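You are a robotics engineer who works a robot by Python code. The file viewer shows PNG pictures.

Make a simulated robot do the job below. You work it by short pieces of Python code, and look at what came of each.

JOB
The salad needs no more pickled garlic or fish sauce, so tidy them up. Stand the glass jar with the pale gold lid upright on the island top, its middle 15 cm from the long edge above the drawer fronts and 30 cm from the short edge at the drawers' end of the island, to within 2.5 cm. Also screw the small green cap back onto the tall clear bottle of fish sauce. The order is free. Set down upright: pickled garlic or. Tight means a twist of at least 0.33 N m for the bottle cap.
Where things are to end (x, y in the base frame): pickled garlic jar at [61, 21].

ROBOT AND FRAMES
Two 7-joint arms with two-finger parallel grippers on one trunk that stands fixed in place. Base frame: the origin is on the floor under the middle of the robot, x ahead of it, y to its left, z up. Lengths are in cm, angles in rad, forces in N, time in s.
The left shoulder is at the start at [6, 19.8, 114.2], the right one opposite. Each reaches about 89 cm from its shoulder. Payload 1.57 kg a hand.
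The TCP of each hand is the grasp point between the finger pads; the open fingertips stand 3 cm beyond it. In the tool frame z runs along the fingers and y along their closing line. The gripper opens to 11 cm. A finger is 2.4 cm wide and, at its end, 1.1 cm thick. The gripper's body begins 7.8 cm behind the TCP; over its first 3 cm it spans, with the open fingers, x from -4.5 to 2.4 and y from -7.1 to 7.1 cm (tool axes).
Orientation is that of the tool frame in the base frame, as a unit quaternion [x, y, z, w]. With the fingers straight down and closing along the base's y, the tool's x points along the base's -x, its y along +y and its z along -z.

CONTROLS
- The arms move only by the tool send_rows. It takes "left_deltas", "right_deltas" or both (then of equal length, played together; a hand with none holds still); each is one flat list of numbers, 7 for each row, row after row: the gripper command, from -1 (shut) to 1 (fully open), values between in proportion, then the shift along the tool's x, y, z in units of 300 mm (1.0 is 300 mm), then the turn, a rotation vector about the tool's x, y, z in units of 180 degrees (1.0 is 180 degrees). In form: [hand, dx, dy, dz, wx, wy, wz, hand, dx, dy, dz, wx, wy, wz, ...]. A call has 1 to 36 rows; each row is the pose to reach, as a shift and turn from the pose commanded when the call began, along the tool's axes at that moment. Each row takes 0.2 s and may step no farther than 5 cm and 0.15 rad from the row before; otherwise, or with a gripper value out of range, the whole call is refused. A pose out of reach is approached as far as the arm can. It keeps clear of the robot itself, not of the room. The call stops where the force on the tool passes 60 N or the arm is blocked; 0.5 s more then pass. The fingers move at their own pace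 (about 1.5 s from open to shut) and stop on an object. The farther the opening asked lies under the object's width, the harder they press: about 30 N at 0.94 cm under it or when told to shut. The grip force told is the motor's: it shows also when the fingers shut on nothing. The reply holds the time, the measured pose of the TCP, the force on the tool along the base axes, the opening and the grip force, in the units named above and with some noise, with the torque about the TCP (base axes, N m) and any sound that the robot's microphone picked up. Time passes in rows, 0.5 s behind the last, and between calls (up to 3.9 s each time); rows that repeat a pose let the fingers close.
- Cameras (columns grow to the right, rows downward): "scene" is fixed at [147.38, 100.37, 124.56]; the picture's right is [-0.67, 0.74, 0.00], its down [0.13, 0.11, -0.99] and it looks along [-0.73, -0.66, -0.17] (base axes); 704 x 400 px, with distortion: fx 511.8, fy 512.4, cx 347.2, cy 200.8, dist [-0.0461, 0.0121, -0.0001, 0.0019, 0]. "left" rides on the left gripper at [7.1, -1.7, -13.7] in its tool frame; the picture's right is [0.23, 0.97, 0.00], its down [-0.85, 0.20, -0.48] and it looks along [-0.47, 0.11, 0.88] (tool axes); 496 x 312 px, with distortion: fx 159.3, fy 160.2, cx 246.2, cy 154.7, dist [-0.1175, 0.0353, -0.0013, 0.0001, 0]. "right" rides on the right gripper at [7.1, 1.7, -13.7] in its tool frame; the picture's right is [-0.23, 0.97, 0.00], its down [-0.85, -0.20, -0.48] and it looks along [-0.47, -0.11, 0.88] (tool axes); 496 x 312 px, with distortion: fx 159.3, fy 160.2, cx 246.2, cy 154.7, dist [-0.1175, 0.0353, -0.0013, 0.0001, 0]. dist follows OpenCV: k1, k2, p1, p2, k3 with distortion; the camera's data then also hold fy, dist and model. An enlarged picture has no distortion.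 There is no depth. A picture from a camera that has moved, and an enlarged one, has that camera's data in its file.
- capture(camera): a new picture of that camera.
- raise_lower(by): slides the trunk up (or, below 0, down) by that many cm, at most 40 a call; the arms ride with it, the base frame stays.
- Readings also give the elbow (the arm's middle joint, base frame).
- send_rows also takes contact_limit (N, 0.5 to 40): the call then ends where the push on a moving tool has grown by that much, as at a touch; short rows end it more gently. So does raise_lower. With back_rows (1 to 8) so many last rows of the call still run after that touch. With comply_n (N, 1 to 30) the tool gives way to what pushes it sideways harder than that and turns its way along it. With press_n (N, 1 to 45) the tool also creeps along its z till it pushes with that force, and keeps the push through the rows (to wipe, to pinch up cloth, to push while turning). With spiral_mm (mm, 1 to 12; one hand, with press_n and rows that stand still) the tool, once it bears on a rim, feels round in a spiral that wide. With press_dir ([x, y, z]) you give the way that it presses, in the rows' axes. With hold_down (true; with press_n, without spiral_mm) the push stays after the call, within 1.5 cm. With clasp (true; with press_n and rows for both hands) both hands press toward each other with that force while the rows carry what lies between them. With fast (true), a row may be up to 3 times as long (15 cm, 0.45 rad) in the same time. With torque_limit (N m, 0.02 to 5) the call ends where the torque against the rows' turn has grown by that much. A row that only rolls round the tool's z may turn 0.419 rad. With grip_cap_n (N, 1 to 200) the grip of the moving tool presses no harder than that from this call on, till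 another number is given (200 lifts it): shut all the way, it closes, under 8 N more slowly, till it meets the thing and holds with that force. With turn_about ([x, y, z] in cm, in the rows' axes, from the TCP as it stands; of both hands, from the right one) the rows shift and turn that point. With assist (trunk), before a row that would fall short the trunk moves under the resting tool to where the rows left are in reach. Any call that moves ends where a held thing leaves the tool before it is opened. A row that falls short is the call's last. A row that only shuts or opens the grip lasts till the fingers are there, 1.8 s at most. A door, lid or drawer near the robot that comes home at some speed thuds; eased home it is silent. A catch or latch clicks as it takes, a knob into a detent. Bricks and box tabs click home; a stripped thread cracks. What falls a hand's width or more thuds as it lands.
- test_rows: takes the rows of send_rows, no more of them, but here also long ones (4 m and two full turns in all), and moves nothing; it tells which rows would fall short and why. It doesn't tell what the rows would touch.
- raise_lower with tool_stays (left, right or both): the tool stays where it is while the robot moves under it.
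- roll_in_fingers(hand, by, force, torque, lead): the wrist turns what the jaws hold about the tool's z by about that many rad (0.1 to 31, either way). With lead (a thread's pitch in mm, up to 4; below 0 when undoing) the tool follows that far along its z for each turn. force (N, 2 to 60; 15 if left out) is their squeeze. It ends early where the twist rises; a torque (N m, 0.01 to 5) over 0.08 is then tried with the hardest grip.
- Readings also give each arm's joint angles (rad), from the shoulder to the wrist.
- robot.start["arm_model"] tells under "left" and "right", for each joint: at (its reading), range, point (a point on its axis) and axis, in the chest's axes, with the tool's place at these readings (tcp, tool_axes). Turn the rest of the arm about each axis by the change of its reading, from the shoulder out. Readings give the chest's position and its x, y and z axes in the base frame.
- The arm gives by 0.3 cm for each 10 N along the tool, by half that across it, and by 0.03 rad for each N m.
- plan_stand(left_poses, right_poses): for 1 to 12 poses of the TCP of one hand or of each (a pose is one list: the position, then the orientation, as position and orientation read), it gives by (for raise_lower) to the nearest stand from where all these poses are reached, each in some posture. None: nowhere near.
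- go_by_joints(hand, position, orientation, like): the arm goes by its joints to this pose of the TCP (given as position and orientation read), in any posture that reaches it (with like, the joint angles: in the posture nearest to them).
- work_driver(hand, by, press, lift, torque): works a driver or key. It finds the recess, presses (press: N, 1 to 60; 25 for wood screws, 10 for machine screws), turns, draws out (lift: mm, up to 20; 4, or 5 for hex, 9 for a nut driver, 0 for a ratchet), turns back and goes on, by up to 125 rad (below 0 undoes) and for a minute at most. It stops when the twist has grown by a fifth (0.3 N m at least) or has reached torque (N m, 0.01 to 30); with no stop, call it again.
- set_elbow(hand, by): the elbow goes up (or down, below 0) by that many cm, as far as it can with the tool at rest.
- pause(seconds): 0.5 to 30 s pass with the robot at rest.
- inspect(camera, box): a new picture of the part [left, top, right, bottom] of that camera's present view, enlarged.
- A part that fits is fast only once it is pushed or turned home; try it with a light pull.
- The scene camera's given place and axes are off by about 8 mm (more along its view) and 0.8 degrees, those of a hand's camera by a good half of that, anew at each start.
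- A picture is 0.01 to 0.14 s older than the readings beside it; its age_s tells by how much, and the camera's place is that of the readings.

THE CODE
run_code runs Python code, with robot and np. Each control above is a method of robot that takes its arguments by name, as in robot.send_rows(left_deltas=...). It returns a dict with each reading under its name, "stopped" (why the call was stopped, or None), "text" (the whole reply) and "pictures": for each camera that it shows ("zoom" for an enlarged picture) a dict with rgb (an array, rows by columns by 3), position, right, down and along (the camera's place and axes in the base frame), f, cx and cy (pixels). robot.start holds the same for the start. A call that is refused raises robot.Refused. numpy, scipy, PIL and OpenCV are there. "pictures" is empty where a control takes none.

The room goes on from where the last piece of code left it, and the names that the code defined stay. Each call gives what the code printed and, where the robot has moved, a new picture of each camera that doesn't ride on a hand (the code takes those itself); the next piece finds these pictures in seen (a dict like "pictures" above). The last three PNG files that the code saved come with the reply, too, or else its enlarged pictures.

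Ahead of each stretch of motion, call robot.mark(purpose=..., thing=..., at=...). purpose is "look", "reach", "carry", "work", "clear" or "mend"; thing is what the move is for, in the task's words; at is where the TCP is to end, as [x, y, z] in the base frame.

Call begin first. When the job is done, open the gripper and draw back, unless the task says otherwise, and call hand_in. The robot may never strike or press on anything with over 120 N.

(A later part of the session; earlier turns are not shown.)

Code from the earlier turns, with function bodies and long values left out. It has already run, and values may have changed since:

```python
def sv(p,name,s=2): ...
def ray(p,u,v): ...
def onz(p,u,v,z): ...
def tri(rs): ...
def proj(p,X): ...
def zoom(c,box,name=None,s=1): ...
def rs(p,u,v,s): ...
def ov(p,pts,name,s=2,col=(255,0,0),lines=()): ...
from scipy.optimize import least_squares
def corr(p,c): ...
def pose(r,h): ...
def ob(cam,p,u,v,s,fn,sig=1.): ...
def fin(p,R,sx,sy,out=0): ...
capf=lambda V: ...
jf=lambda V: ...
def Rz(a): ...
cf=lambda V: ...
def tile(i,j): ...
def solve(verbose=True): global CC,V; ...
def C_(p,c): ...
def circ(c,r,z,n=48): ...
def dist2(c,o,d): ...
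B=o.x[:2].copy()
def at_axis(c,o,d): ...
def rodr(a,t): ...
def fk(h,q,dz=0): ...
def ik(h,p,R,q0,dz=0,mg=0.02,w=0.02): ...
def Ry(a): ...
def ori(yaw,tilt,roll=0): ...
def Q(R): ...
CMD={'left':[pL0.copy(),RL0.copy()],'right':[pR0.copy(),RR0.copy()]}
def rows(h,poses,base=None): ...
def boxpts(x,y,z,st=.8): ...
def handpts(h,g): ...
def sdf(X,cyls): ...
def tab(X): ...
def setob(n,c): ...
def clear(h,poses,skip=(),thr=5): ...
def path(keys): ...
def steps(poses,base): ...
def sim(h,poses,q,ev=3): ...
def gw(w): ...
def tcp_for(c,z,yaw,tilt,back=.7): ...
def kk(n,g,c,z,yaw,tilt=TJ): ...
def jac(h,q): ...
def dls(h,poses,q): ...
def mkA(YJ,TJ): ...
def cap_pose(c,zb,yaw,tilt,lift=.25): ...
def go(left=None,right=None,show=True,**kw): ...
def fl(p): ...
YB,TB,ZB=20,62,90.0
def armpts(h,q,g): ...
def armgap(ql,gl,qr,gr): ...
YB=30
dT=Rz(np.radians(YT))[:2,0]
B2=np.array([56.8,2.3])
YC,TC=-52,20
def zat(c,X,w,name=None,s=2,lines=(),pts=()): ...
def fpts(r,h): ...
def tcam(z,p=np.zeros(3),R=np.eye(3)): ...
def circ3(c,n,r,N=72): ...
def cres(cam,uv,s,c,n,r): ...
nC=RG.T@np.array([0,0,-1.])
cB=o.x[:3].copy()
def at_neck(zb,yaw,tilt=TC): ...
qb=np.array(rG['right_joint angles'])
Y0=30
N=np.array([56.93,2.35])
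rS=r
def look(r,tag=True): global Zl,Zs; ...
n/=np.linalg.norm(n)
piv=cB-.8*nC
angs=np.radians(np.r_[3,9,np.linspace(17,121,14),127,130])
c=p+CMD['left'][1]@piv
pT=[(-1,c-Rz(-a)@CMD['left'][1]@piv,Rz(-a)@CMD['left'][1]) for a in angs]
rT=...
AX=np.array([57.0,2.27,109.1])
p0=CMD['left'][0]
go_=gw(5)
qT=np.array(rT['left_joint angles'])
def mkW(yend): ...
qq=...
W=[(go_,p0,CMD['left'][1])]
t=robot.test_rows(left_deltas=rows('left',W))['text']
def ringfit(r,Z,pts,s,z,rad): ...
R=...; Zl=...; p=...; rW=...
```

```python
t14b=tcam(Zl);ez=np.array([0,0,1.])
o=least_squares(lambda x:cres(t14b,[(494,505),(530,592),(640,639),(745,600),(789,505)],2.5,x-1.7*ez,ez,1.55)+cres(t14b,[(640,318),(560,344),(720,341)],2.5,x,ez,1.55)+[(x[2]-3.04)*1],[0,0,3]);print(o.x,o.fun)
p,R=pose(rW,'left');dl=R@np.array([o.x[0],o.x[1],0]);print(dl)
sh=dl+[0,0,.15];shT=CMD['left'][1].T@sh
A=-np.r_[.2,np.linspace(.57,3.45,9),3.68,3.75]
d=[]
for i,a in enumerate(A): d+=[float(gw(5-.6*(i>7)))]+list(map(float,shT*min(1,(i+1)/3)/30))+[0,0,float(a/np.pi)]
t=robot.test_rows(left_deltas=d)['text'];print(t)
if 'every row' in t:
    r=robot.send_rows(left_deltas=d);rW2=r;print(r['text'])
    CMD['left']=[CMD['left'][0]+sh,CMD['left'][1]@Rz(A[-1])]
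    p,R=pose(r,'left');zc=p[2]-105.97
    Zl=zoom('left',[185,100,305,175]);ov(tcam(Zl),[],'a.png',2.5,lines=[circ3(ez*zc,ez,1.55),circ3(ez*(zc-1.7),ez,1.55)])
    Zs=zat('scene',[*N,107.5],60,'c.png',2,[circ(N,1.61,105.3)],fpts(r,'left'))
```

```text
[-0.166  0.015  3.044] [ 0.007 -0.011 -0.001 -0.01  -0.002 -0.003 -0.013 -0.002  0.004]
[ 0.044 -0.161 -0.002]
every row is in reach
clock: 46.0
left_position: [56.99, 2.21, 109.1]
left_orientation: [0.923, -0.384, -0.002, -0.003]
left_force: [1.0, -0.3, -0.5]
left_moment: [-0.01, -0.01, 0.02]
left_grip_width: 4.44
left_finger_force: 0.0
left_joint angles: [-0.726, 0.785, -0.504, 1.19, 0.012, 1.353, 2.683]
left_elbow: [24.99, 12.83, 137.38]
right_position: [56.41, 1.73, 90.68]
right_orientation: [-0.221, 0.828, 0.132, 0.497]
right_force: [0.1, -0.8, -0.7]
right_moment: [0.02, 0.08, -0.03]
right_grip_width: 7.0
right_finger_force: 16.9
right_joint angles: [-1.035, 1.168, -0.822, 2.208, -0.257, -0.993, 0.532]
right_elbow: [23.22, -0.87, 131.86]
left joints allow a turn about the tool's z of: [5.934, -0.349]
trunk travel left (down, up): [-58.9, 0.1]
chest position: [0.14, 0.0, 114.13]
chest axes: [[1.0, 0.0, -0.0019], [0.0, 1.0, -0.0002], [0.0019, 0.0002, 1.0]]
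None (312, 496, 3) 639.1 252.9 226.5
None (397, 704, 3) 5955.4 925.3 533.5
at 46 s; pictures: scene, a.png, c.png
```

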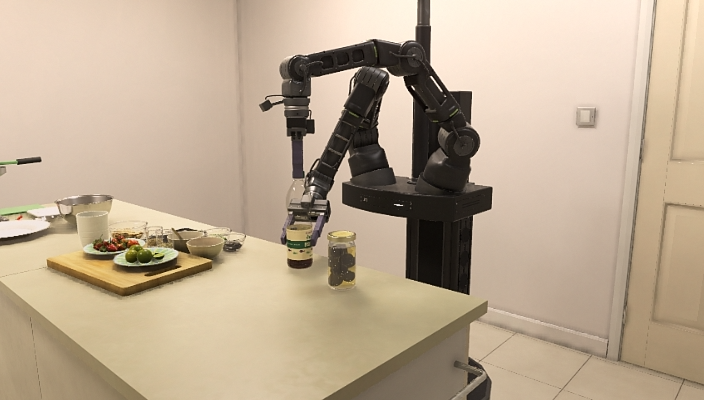

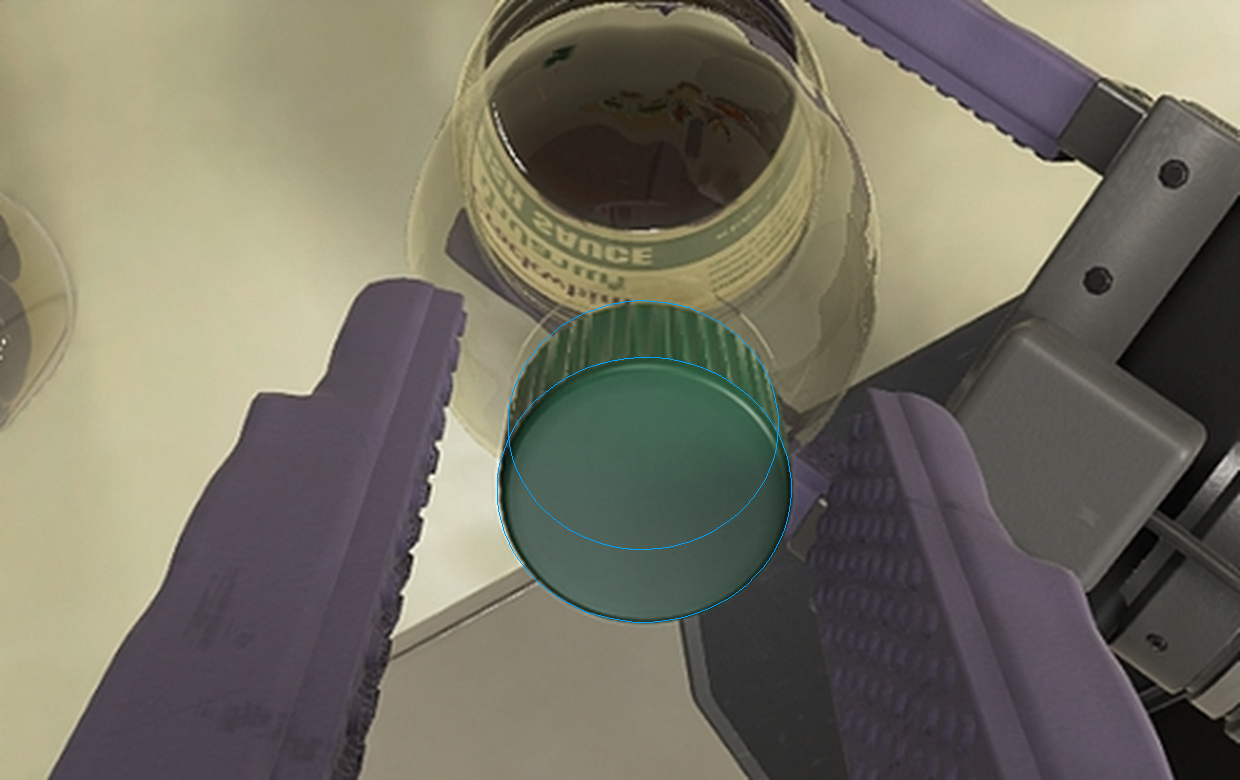

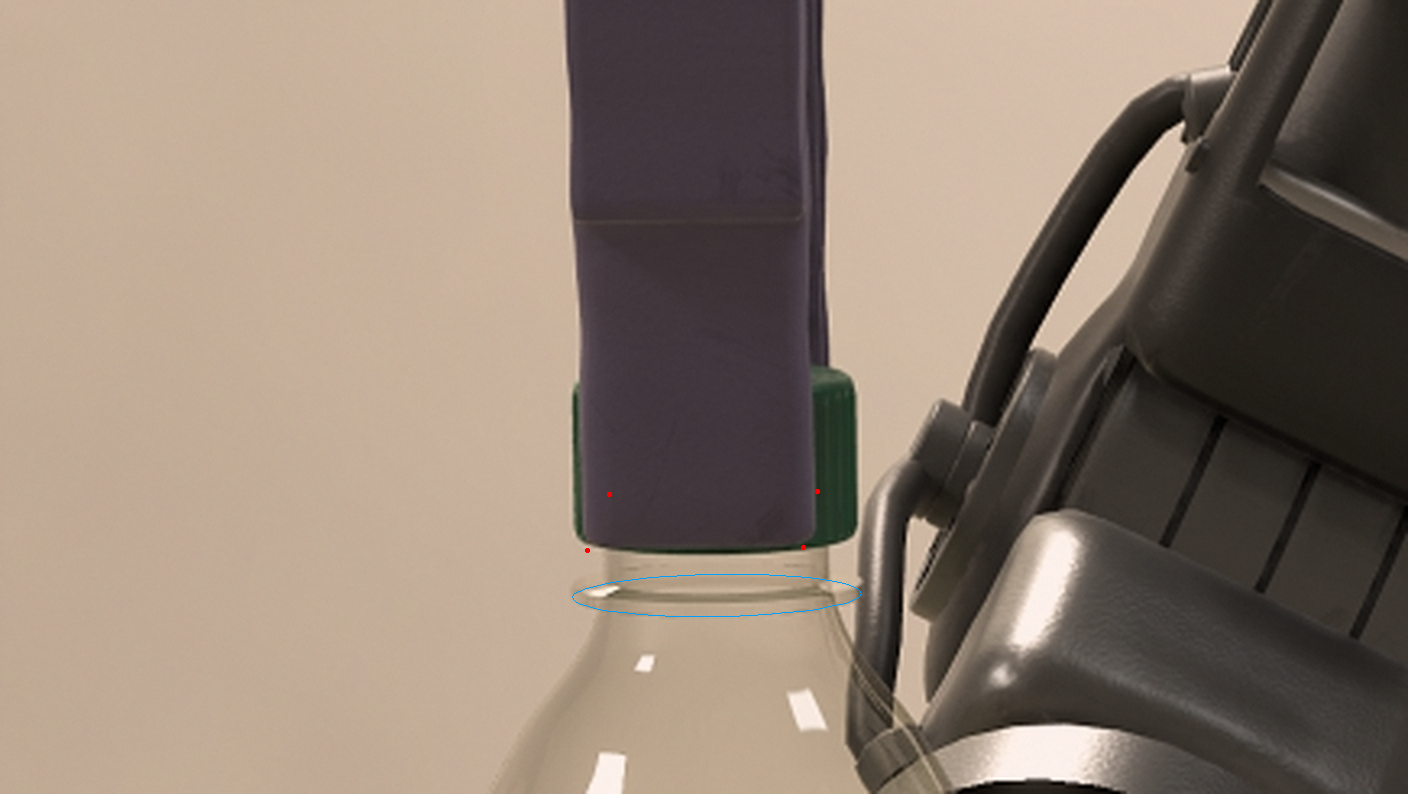

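```python
r=robot.send_rows(left_deltas=[-1.,0,0,0,0,0,0],grip_cap_n=25)
print(r['left_grip_width'],r['left_finger_force'],r['left_force'],r['left_moment'],r['right_moment']);rG2=r
A=np.r_[.08,np.linspace(.25,5.65,31)]
d=[]
for a in A: d+=[-1.,0,0,0,0,0,float(a/np.pi)]
t=robot.test_rows(left_deltas=d)['text'];print(t)
if 'every row' in t and 2.8<r['left_grip_width']<3.3:
    r=robot.send_rows(left_deltas=d,press_n=4,torque_limit=.22);rT2=r;print(r['text'])
    Zl=zoom('left',[185,100,305,175],'a.png',2)
    Zs=zat('scene',[*N,107.5],60,'c.png',2,[circ(N,1.61,105.3)])
    Zb=zat('scene',[*N,89],117,'b.png',1.5)
```

```text
3.02 23.2 [-0.4, 0.4, -0.1] [0.12, 0.06, 0.03] [-0.06, 0.02, -0.05]
every row is in reach
clock: 52.4
left_position: [57.06, 2.27, 108.98]
left_orientation: [0.645, 0.764, -0.002, 0.0]
left_force: [0.6, 0.0, 0.1]
left_moment: [-0.03, -0.04, -0.41]
left_grip_width: 3.02
left_finger_force: 23.7
left_joint angles: [-0.302, 0.738, 0.208, 1.201, -0.454, 1.4, -0.813]
left_elbow: [28.06, 19.45, 135.81]
right_position: [56.43, 1.76, 90.68]
right_orientation: [-0.223, 0.829, 0.134, 0.495]
right_force: [-0.3, -0.2, -1.2]
right_moment: [0.06, 0.0, 0.43]
right_grip_width: 7.0
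right_finger_force: 18.0
right_joint angles: [-1.03, 1.164, -0.822, 2.206, -0.271, -0.995, 0.534]
right_elbow: [23.15, -0.94, 131.64]
left joints allow a turn about the tool's z of: [2.094, -4.189]
trunk travel left (down, up): [-58.9, 0.1]
chest position: [0.15, 0.01, 114.13]
chest axes: [[1.0, 0.0, -0.0021], [0.0, 1.0, -0.0003], [0.0021, 0.0003, 1.0]]
stopped in row 23 (left hand): the torque grew by the amount asked; the commanded pose is now the measured one
a.png (312, 496, 3) 639.1 252.9 226.5
None (397, 704, 3) 5955.4 925.3 533.5
None (397, 704, 3) 3067.0 638.9 -43.1
at 52 s; pictures: scene, a.png, c.png, b.png
```

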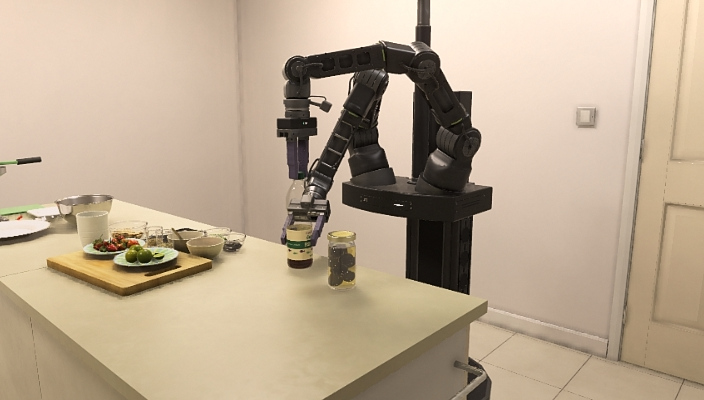

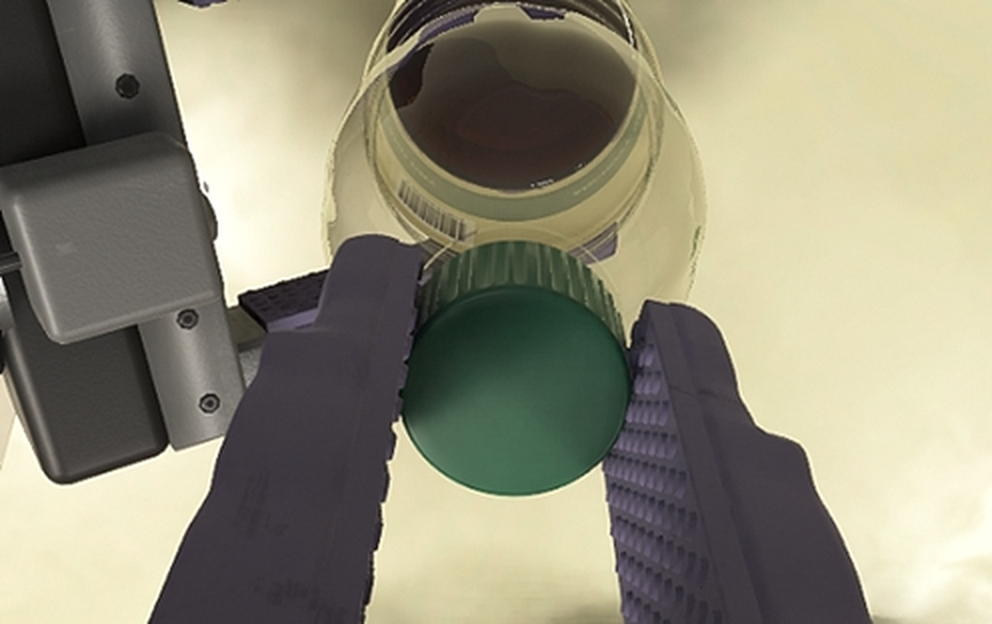

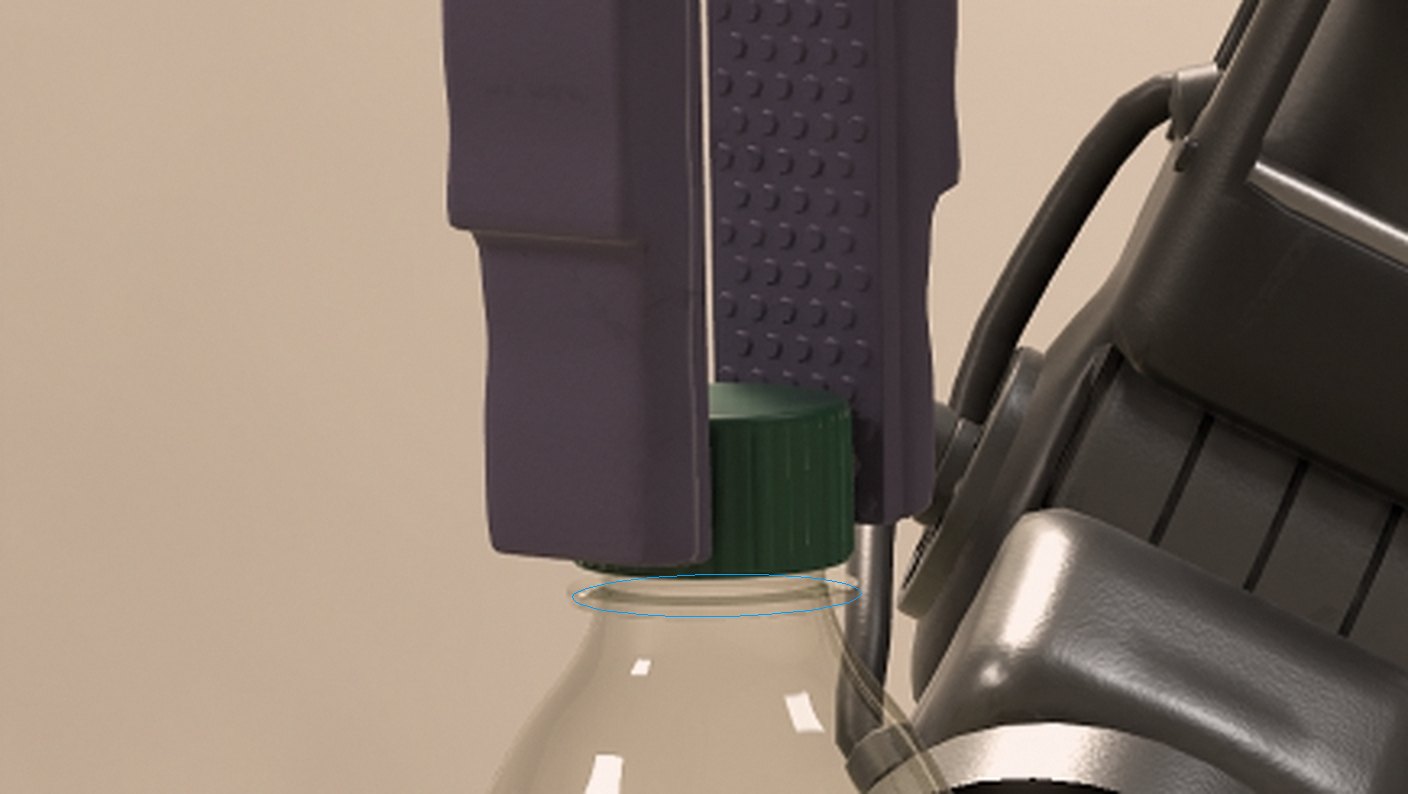

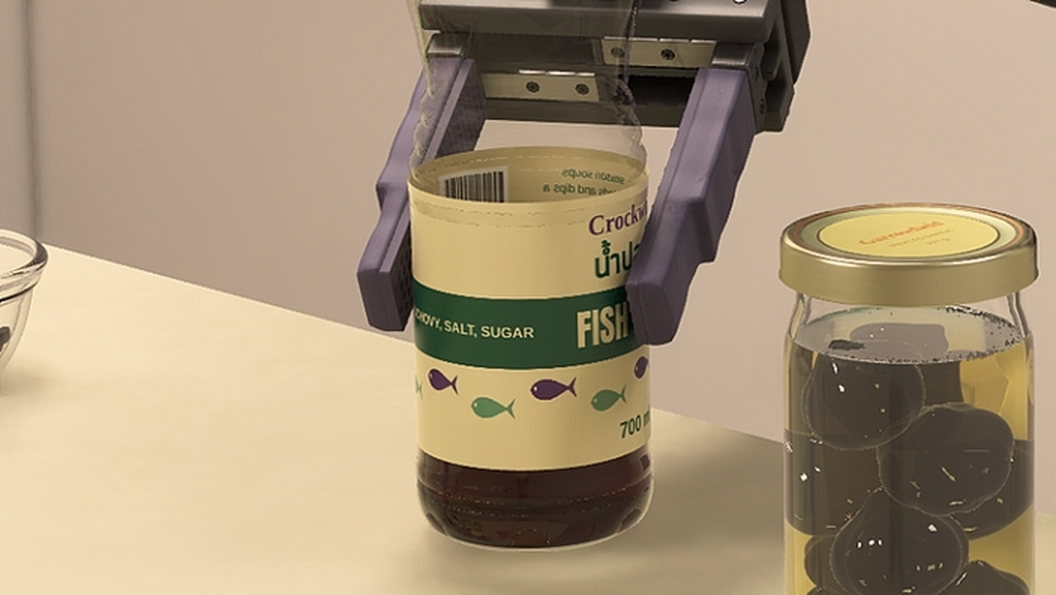

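```python
Zk0=zoom('left',[215,122,275,160],'a.png',2)
d=[]
for a in (.025,.05,.075,.1): d+=[-1.,0,0,0,0,0,float(a/np.pi)]
r=robot.send_rows(left_deltas=d);rT3=r;print(r['text'])
Zk1=zoom('left',[215,122,275,160],'b.png',2)
Zs=zat('scene',[*N,107.5],60,'c.png',2,[circ(N,1.61,105.3)])
```

```text
a.png (312, 496, 3) 1303.4 257.6 268.2
clock: 53.5
left_position: [57.01, 2.32, 108.86]
left_orientation: [0.673, 0.74, -0.002, 0.0]
left_force: [0.3, -0.7, 0.1]
left_moment: [0.0, 0.03, 0.49]
left_grip_width: 3.0
left_finger_force: 23.5
left_joint angles: [-0.295, 0.742, 0.222, 1.197, -0.463, 1.403, -0.883]
left_elbow: [28.39, 19.69, 135.7]
right_position: [56.31, 1.71, 90.59]
right_orientation: [-0.211, 0.832, 0.127, 0.498]
right_force: [-0.2, 0.1, -1.2]
right_moment: [-0.04, 0.05, -0.51]
right_grip_width: 7.0
right_finger_force: 17.7
right_joint angles: [-1.045, 1.166, -0.819, 2.21, -0.227, -0.974, 0.532]
right_elbow: [23.01, -0.83, 131.57]
left joints allow a turn about the tool's z of: [2.094, -4.189]
trunk travel left (down, up): [-58.9, 0.1]
chest position: [0.16, 0.01, 114.13]
chest axes: [[1.0, 0.0, -0.0021], [0.0, 1.0, -0.0004], [0.0021, 0.0004, 1.0]]
b.png (312, 496, 3) 1303.4 257.6 268.2
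None (397, 704, 3) 5955.4 925.3 533.5
at 54 s; pictures: scene, a.png, b.png, c.png
```

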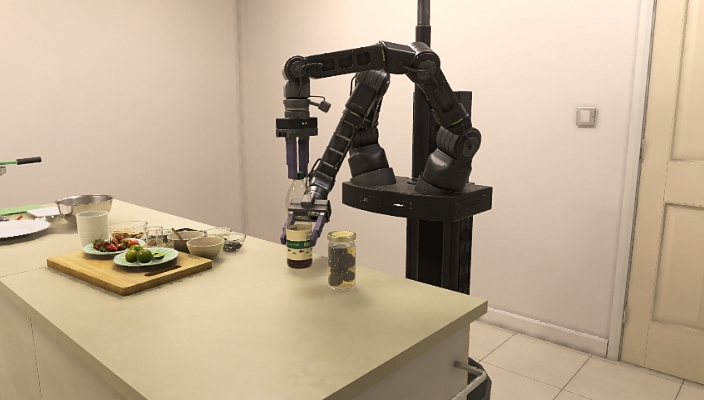

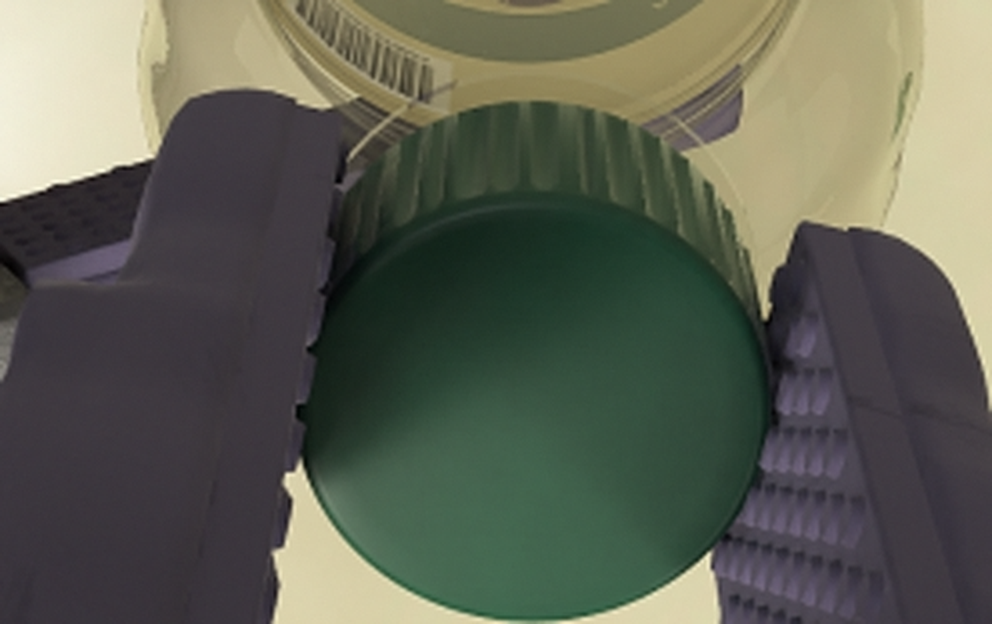

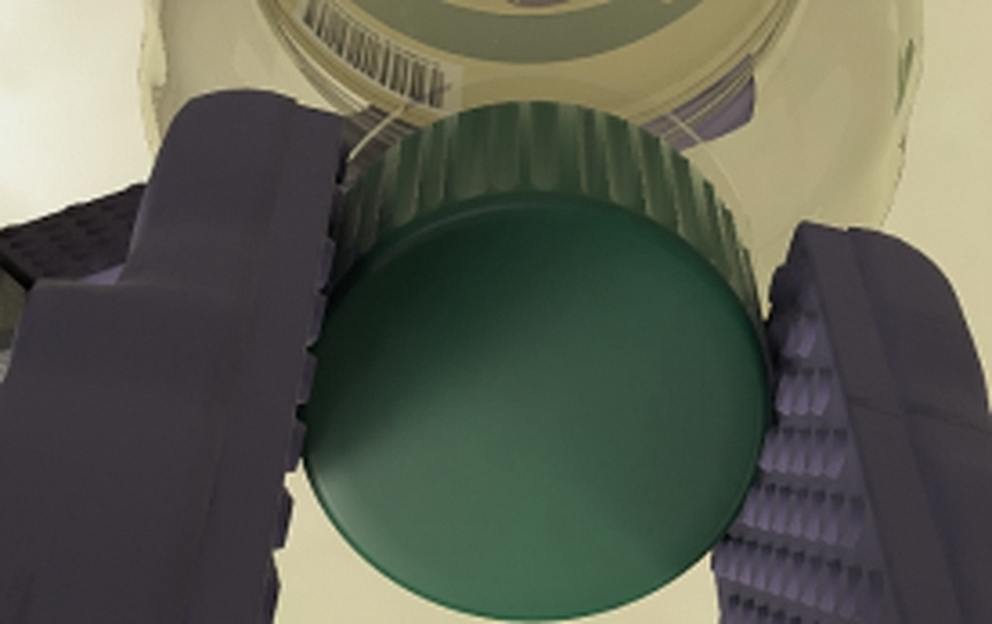

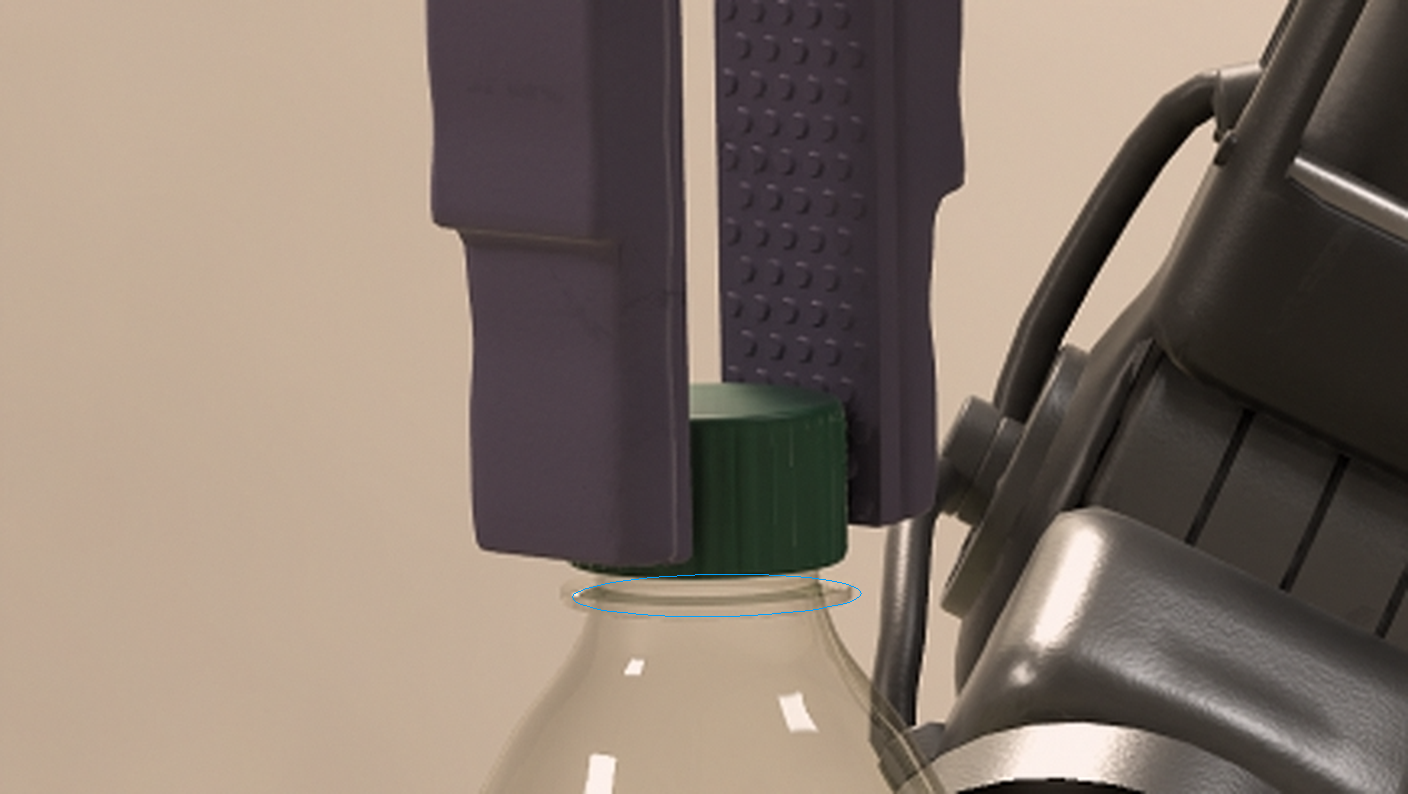

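```python
p,R=pose(rT3,'left');yl=np.degrees(np.arctan2(-R[1,0],-R[0,0]))-1.2;print(yl)
CMD['left']=[p.copy(),ori(yl,0)]
pr0=CMD['right'][0]
PLo=path([(0,gw(6),*p,yl,0,0),(4,gw(8),p[0]-.4,p[1]+.4,112.6,yl,4,0),(15,1,46,17,118,yl+25,6,0)])
PRo=[(gw(10),*CMD['right'])]*6+path([(0,gw(10),*pr0,YB,TB,0),kk(5,gw(10.6),B2-7*dT,ZB+2,YB,TB-2),kk(9,1,B2-11*dT+[0,-1.5],ZB+5,YB,TB-8)])
steps(PLo,CMD['left']);steps(PRo,CMD['right']);clear('left',PLo);clear('right',PRo)
ql=dls('left',PLo,np.array(rT3['left_joint angles']));qr=dls('right',PRo,np.array(rT3['right_joint angles']));print([armgap(a,1,b,1) for a,b in zip(ql,qr)])
t=robot.test_rows(left_deltas=rows('left',PLo),right_deltas=rows('right',PRo))['text'];print(t)
if 'every row' in t:
    robot.mark(purpose='clear',thing='small green cap and fish sauce bottle',at=fl(PLo[-1][1]))
    r=go(left=[(gw(6),*CMD['left'])],show=False);print(r['left_grip_width'],r['left_moment'],r['right_force'],r['right_moment'])
    if r['left_grip_width']>5:
        r=go(left=PLo,right=PRo);rZ=r
        Zs=zat('scene',[*N,106],60,'c.png',2)
        Zb=zoom('scene',[170,165,410,301]);ov(C_(Zb,'scene'),[],'b.png',2,lines=[circ([61,21],3.36,93.9),circ(B,3.5,82)])
        pl=robot.capture(camera='left')['pictures']['left'];ov(C_(pl,'left'),[],'a.png',2.5,lines=[circ([61,21],3.33,94.8)])
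```

```text
-85.77026865137468
rows 15 max step 2.33 0.057
rows 15 max step 1.83 0.034
left clearances {('bottle', 'fing'): (1.31, 0)}
right clearances {('bottle', 'fing'): (1.43, 7), ('bottle', 'body'): (2.2, 5)}
[7.7, 8.6, 9.6, 10.4, 11.1, 11.9, 12.9, 13.7, 14.7, 15.5, 16.4, 17.7, 19.6, 20.4, 20.8]
right hand would fall short: row 14, 15 (row 14: joint 4 at its end (1 is at the shoulder); short by 0.9 cm and 0.017 rad; the last pose is in reach with the trunk moved by -15.0 cm; with assist the robot looks for a place from which the rows are in reach)
at 54 s; pictures: scene
```

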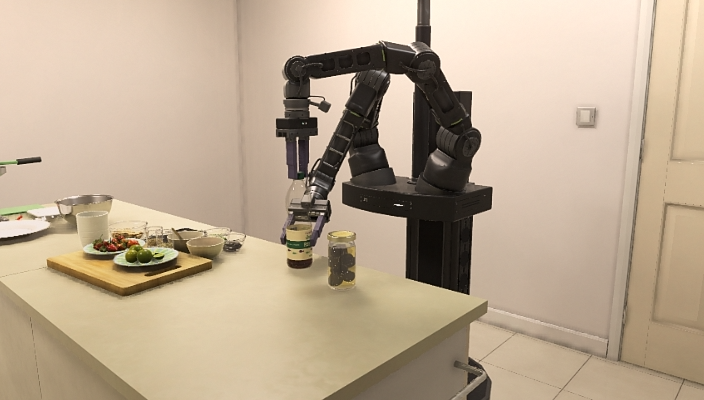

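```python
PLo=path([(0,gw(6),*p,yl,0,0),(4,gw(8),p[0]-.4,p[1]+.4,112.6,yl,4,0),(17,1,46,17,118,yl+25,6,0)])
PRo=[(-1,*CMD['right'])]*2+[(gw(10),*CMD['right'])]*5+path([(0,gw(10),*pr0,YB,TB,0),kk(5,gw(10.6),B2-7*dT,ZB+1.5,YB,TB-8),kk(10,1,B2-12*dT,ZB+4,YB,TB-24)])
steps(PLo,CMD['left']);steps(PRo,CMD['right']);clear('left',PLo);clear('right',PRo);clear('right',PRo[-1:],thr=15)
t=robot.test_rows(left_deltas=rows('left',PLo),right_deltas=rows('right',PRo))['text'];print(t)
if 'every row' in t:
    robot.mark(purpose='clear',thing='small green cap and fish sauce bottle',at=fl(PLo[-1][1]))
    r=go(left=[(gw(6),*CMD['left'])],show=False);print(r['left_grip_width'],r['left_moment'],r['right_force'],r['right_moment'])
    if r['left_grip_width']>5:
        r=go(left=PLo,right=PRo);rZ=r
        Zs=zat('scene',[*N,106],60,'c.png',2)
        Zb=zoom('scene',[170,165,410,301]);ov(C_(Zb,'scene'),[],'b.png',2,lines=[circ([61,21],3.36,93.9),circ(B,3.5,82)])
        pl=robot.capture(camera='left')['pictures']['left'];ov(C_(pl,'left'),[],'a.png',2.5,lines=[circ([61,21],3.33,94.8)])
```

```text
rows 17 max step 1.96 0.048
rows 17 max step 1.74 0.071
left clearances {('bottle', 'fing'): (1.31, 0)}
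right clearances {('bottle', 'fing'): (-3.53, 1), ('bottle', 'body'): (2.2, 6)}
right clearances {('bottle', 'fing'): (7.55, 0), ('gbowl', 'fing'): (14.39, 0), ('table', 'fing'): (9.45, 0), ('bottle', 'body'): (10.54, 0), ('bottle', 'wr'): (14.94, 0)}
every row is in reach
left err [ 0.08 -0.17  0.23] [-0.004  0.004  0.012]
stopped: None
5.98 [-0.02, 0.0, -0.03] [-0.9, 0.7, -0.5] [0.02, 0.01, 0.01]
left err [-0.15 -0.23  0.12] [-0.004  0.001  0.01 ]
right err [-0.014 -0.005  0.148] [ 0.002  0.005 -0.012]
clock: 59.0
left_position: [45.85, 16.77, 118.12]
left_orientation: [0.501, 0.864, -0.028, 0.046]
left_force: [0.3, 0.7, 1.4]
left_moment: [0.03, -0.01, -0.01]
left_grip_width: 10.94
left_finger_force: 0.0
left_joint angles: [-0.424, 0.091, -0.169, 1.712, -0.251, 1.361, -0.75]
left_elbow: [11.9, 28.05, 143.39]
right_position: [46.02, -3.92, 94.7]
right_orientation: [-0.239, 0.916, 0.084, 0.313]
right_force: [-0.3, 0.0, -0.8]
right_moment: [0.0, 0.0, 0.03]
right_grip_width: 10.89
right_finger_force: 0.2
right_joint angles: [-1.215, 0.593, -0.963, 2.466, -0.801, -0.344, 0.702]
right_elbow: [15.54, -12.39, 142.41]
left joints allow a turn about the tool's z of: [2.269, -3.665]
right joints allow a turn about the tool's z of: [5.236, -3.665]
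trunk travel left (down, up): [-58.9, 0.1]
chest position: [0.2, 0.1, 114.15]
chest axes: [[1.0, 0.0, -0.0012], [0.0, 1.0, -0.0005], [0.0012, 0.0005, 1.0]]
stopped: None
None (397, 704, 3) 5970.0 926.7 464.8
None (397, 704, 3) 1482.5 520.0 104.2
at 59 s; pictures: scene, c.png, b.png, a.png
```

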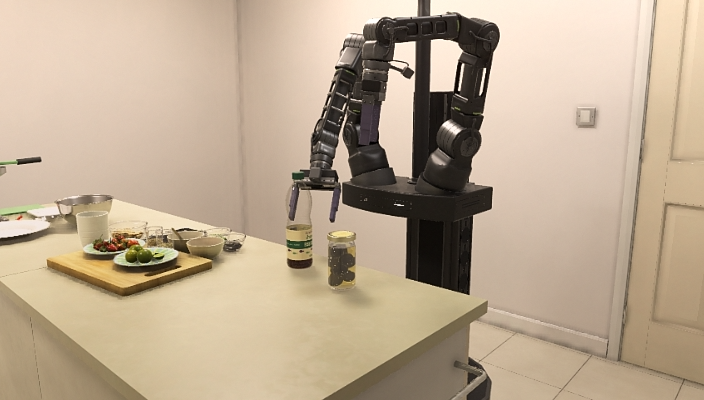

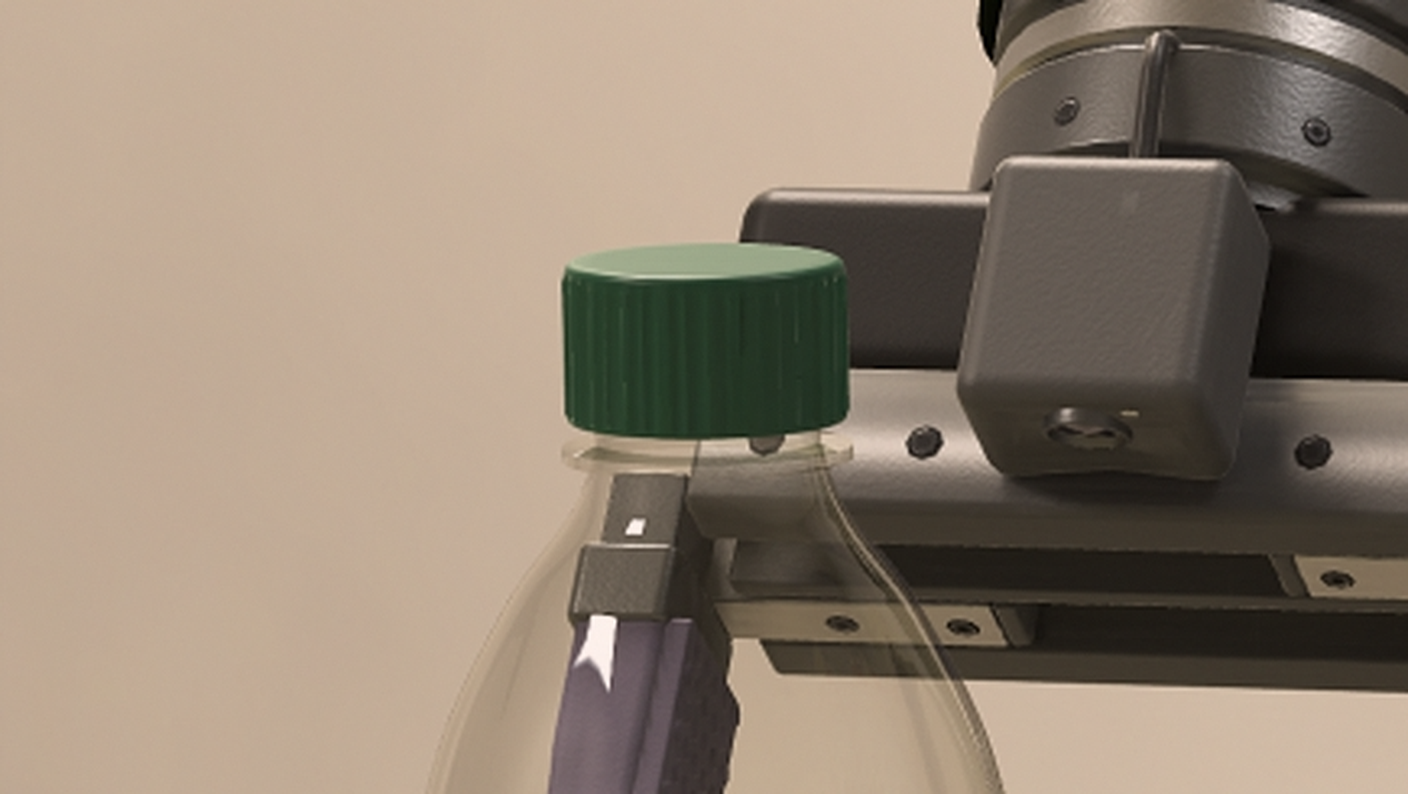

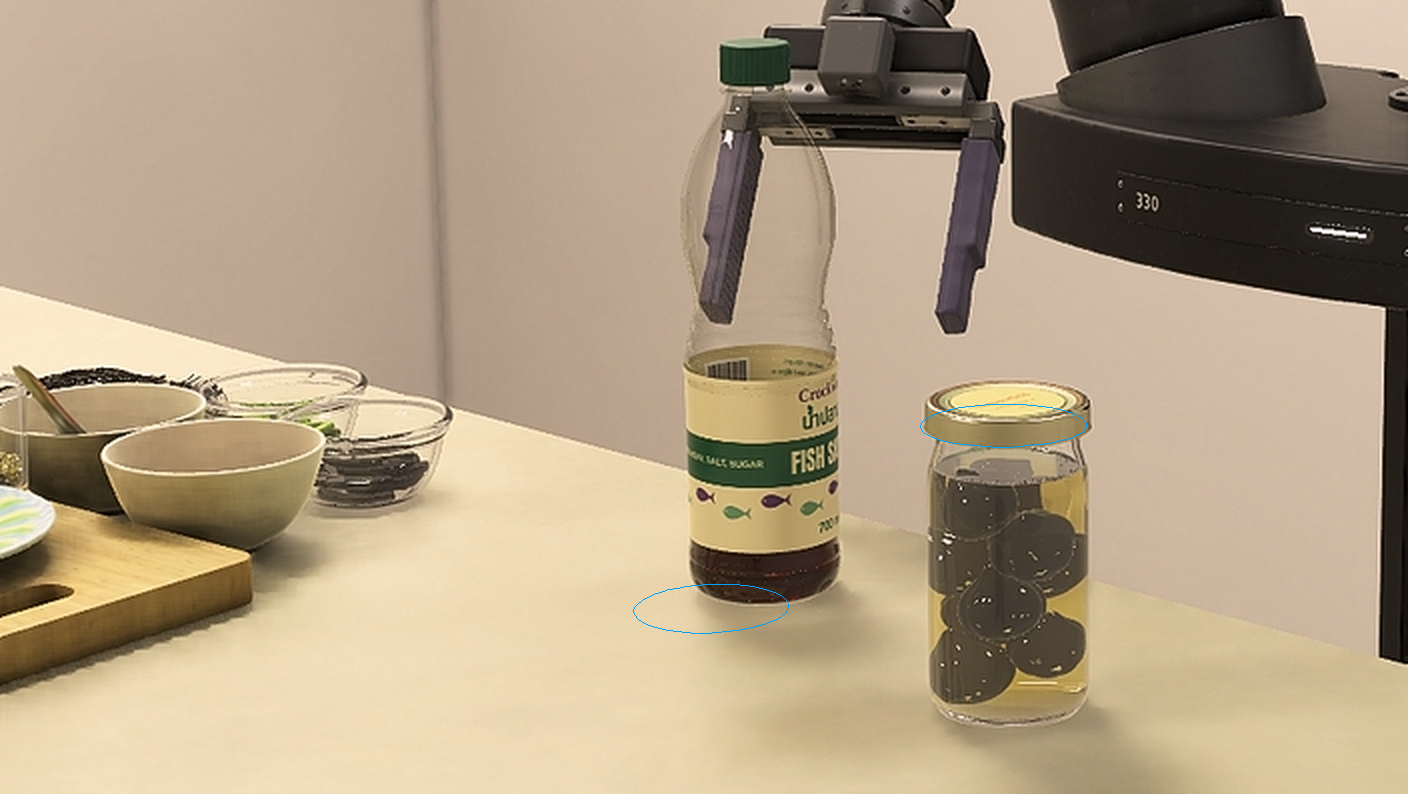

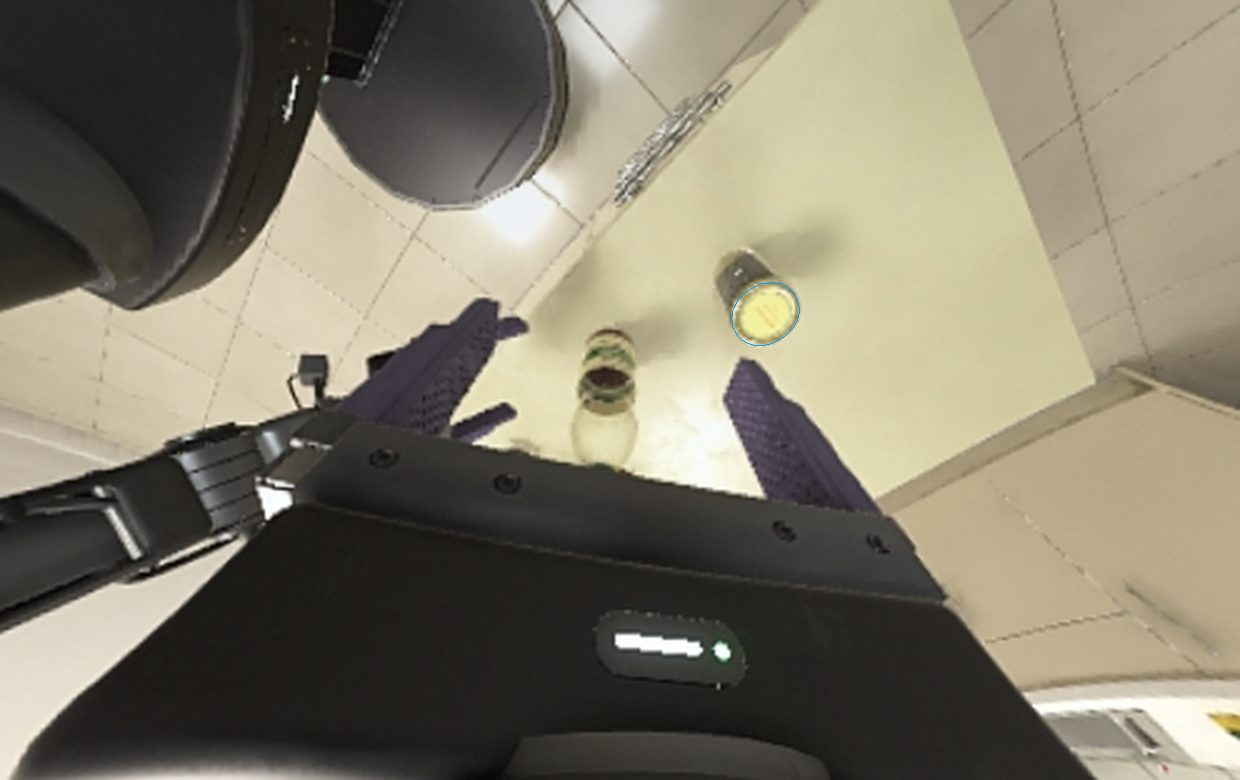

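Request:
hand_in()

```text
Handed in.
```

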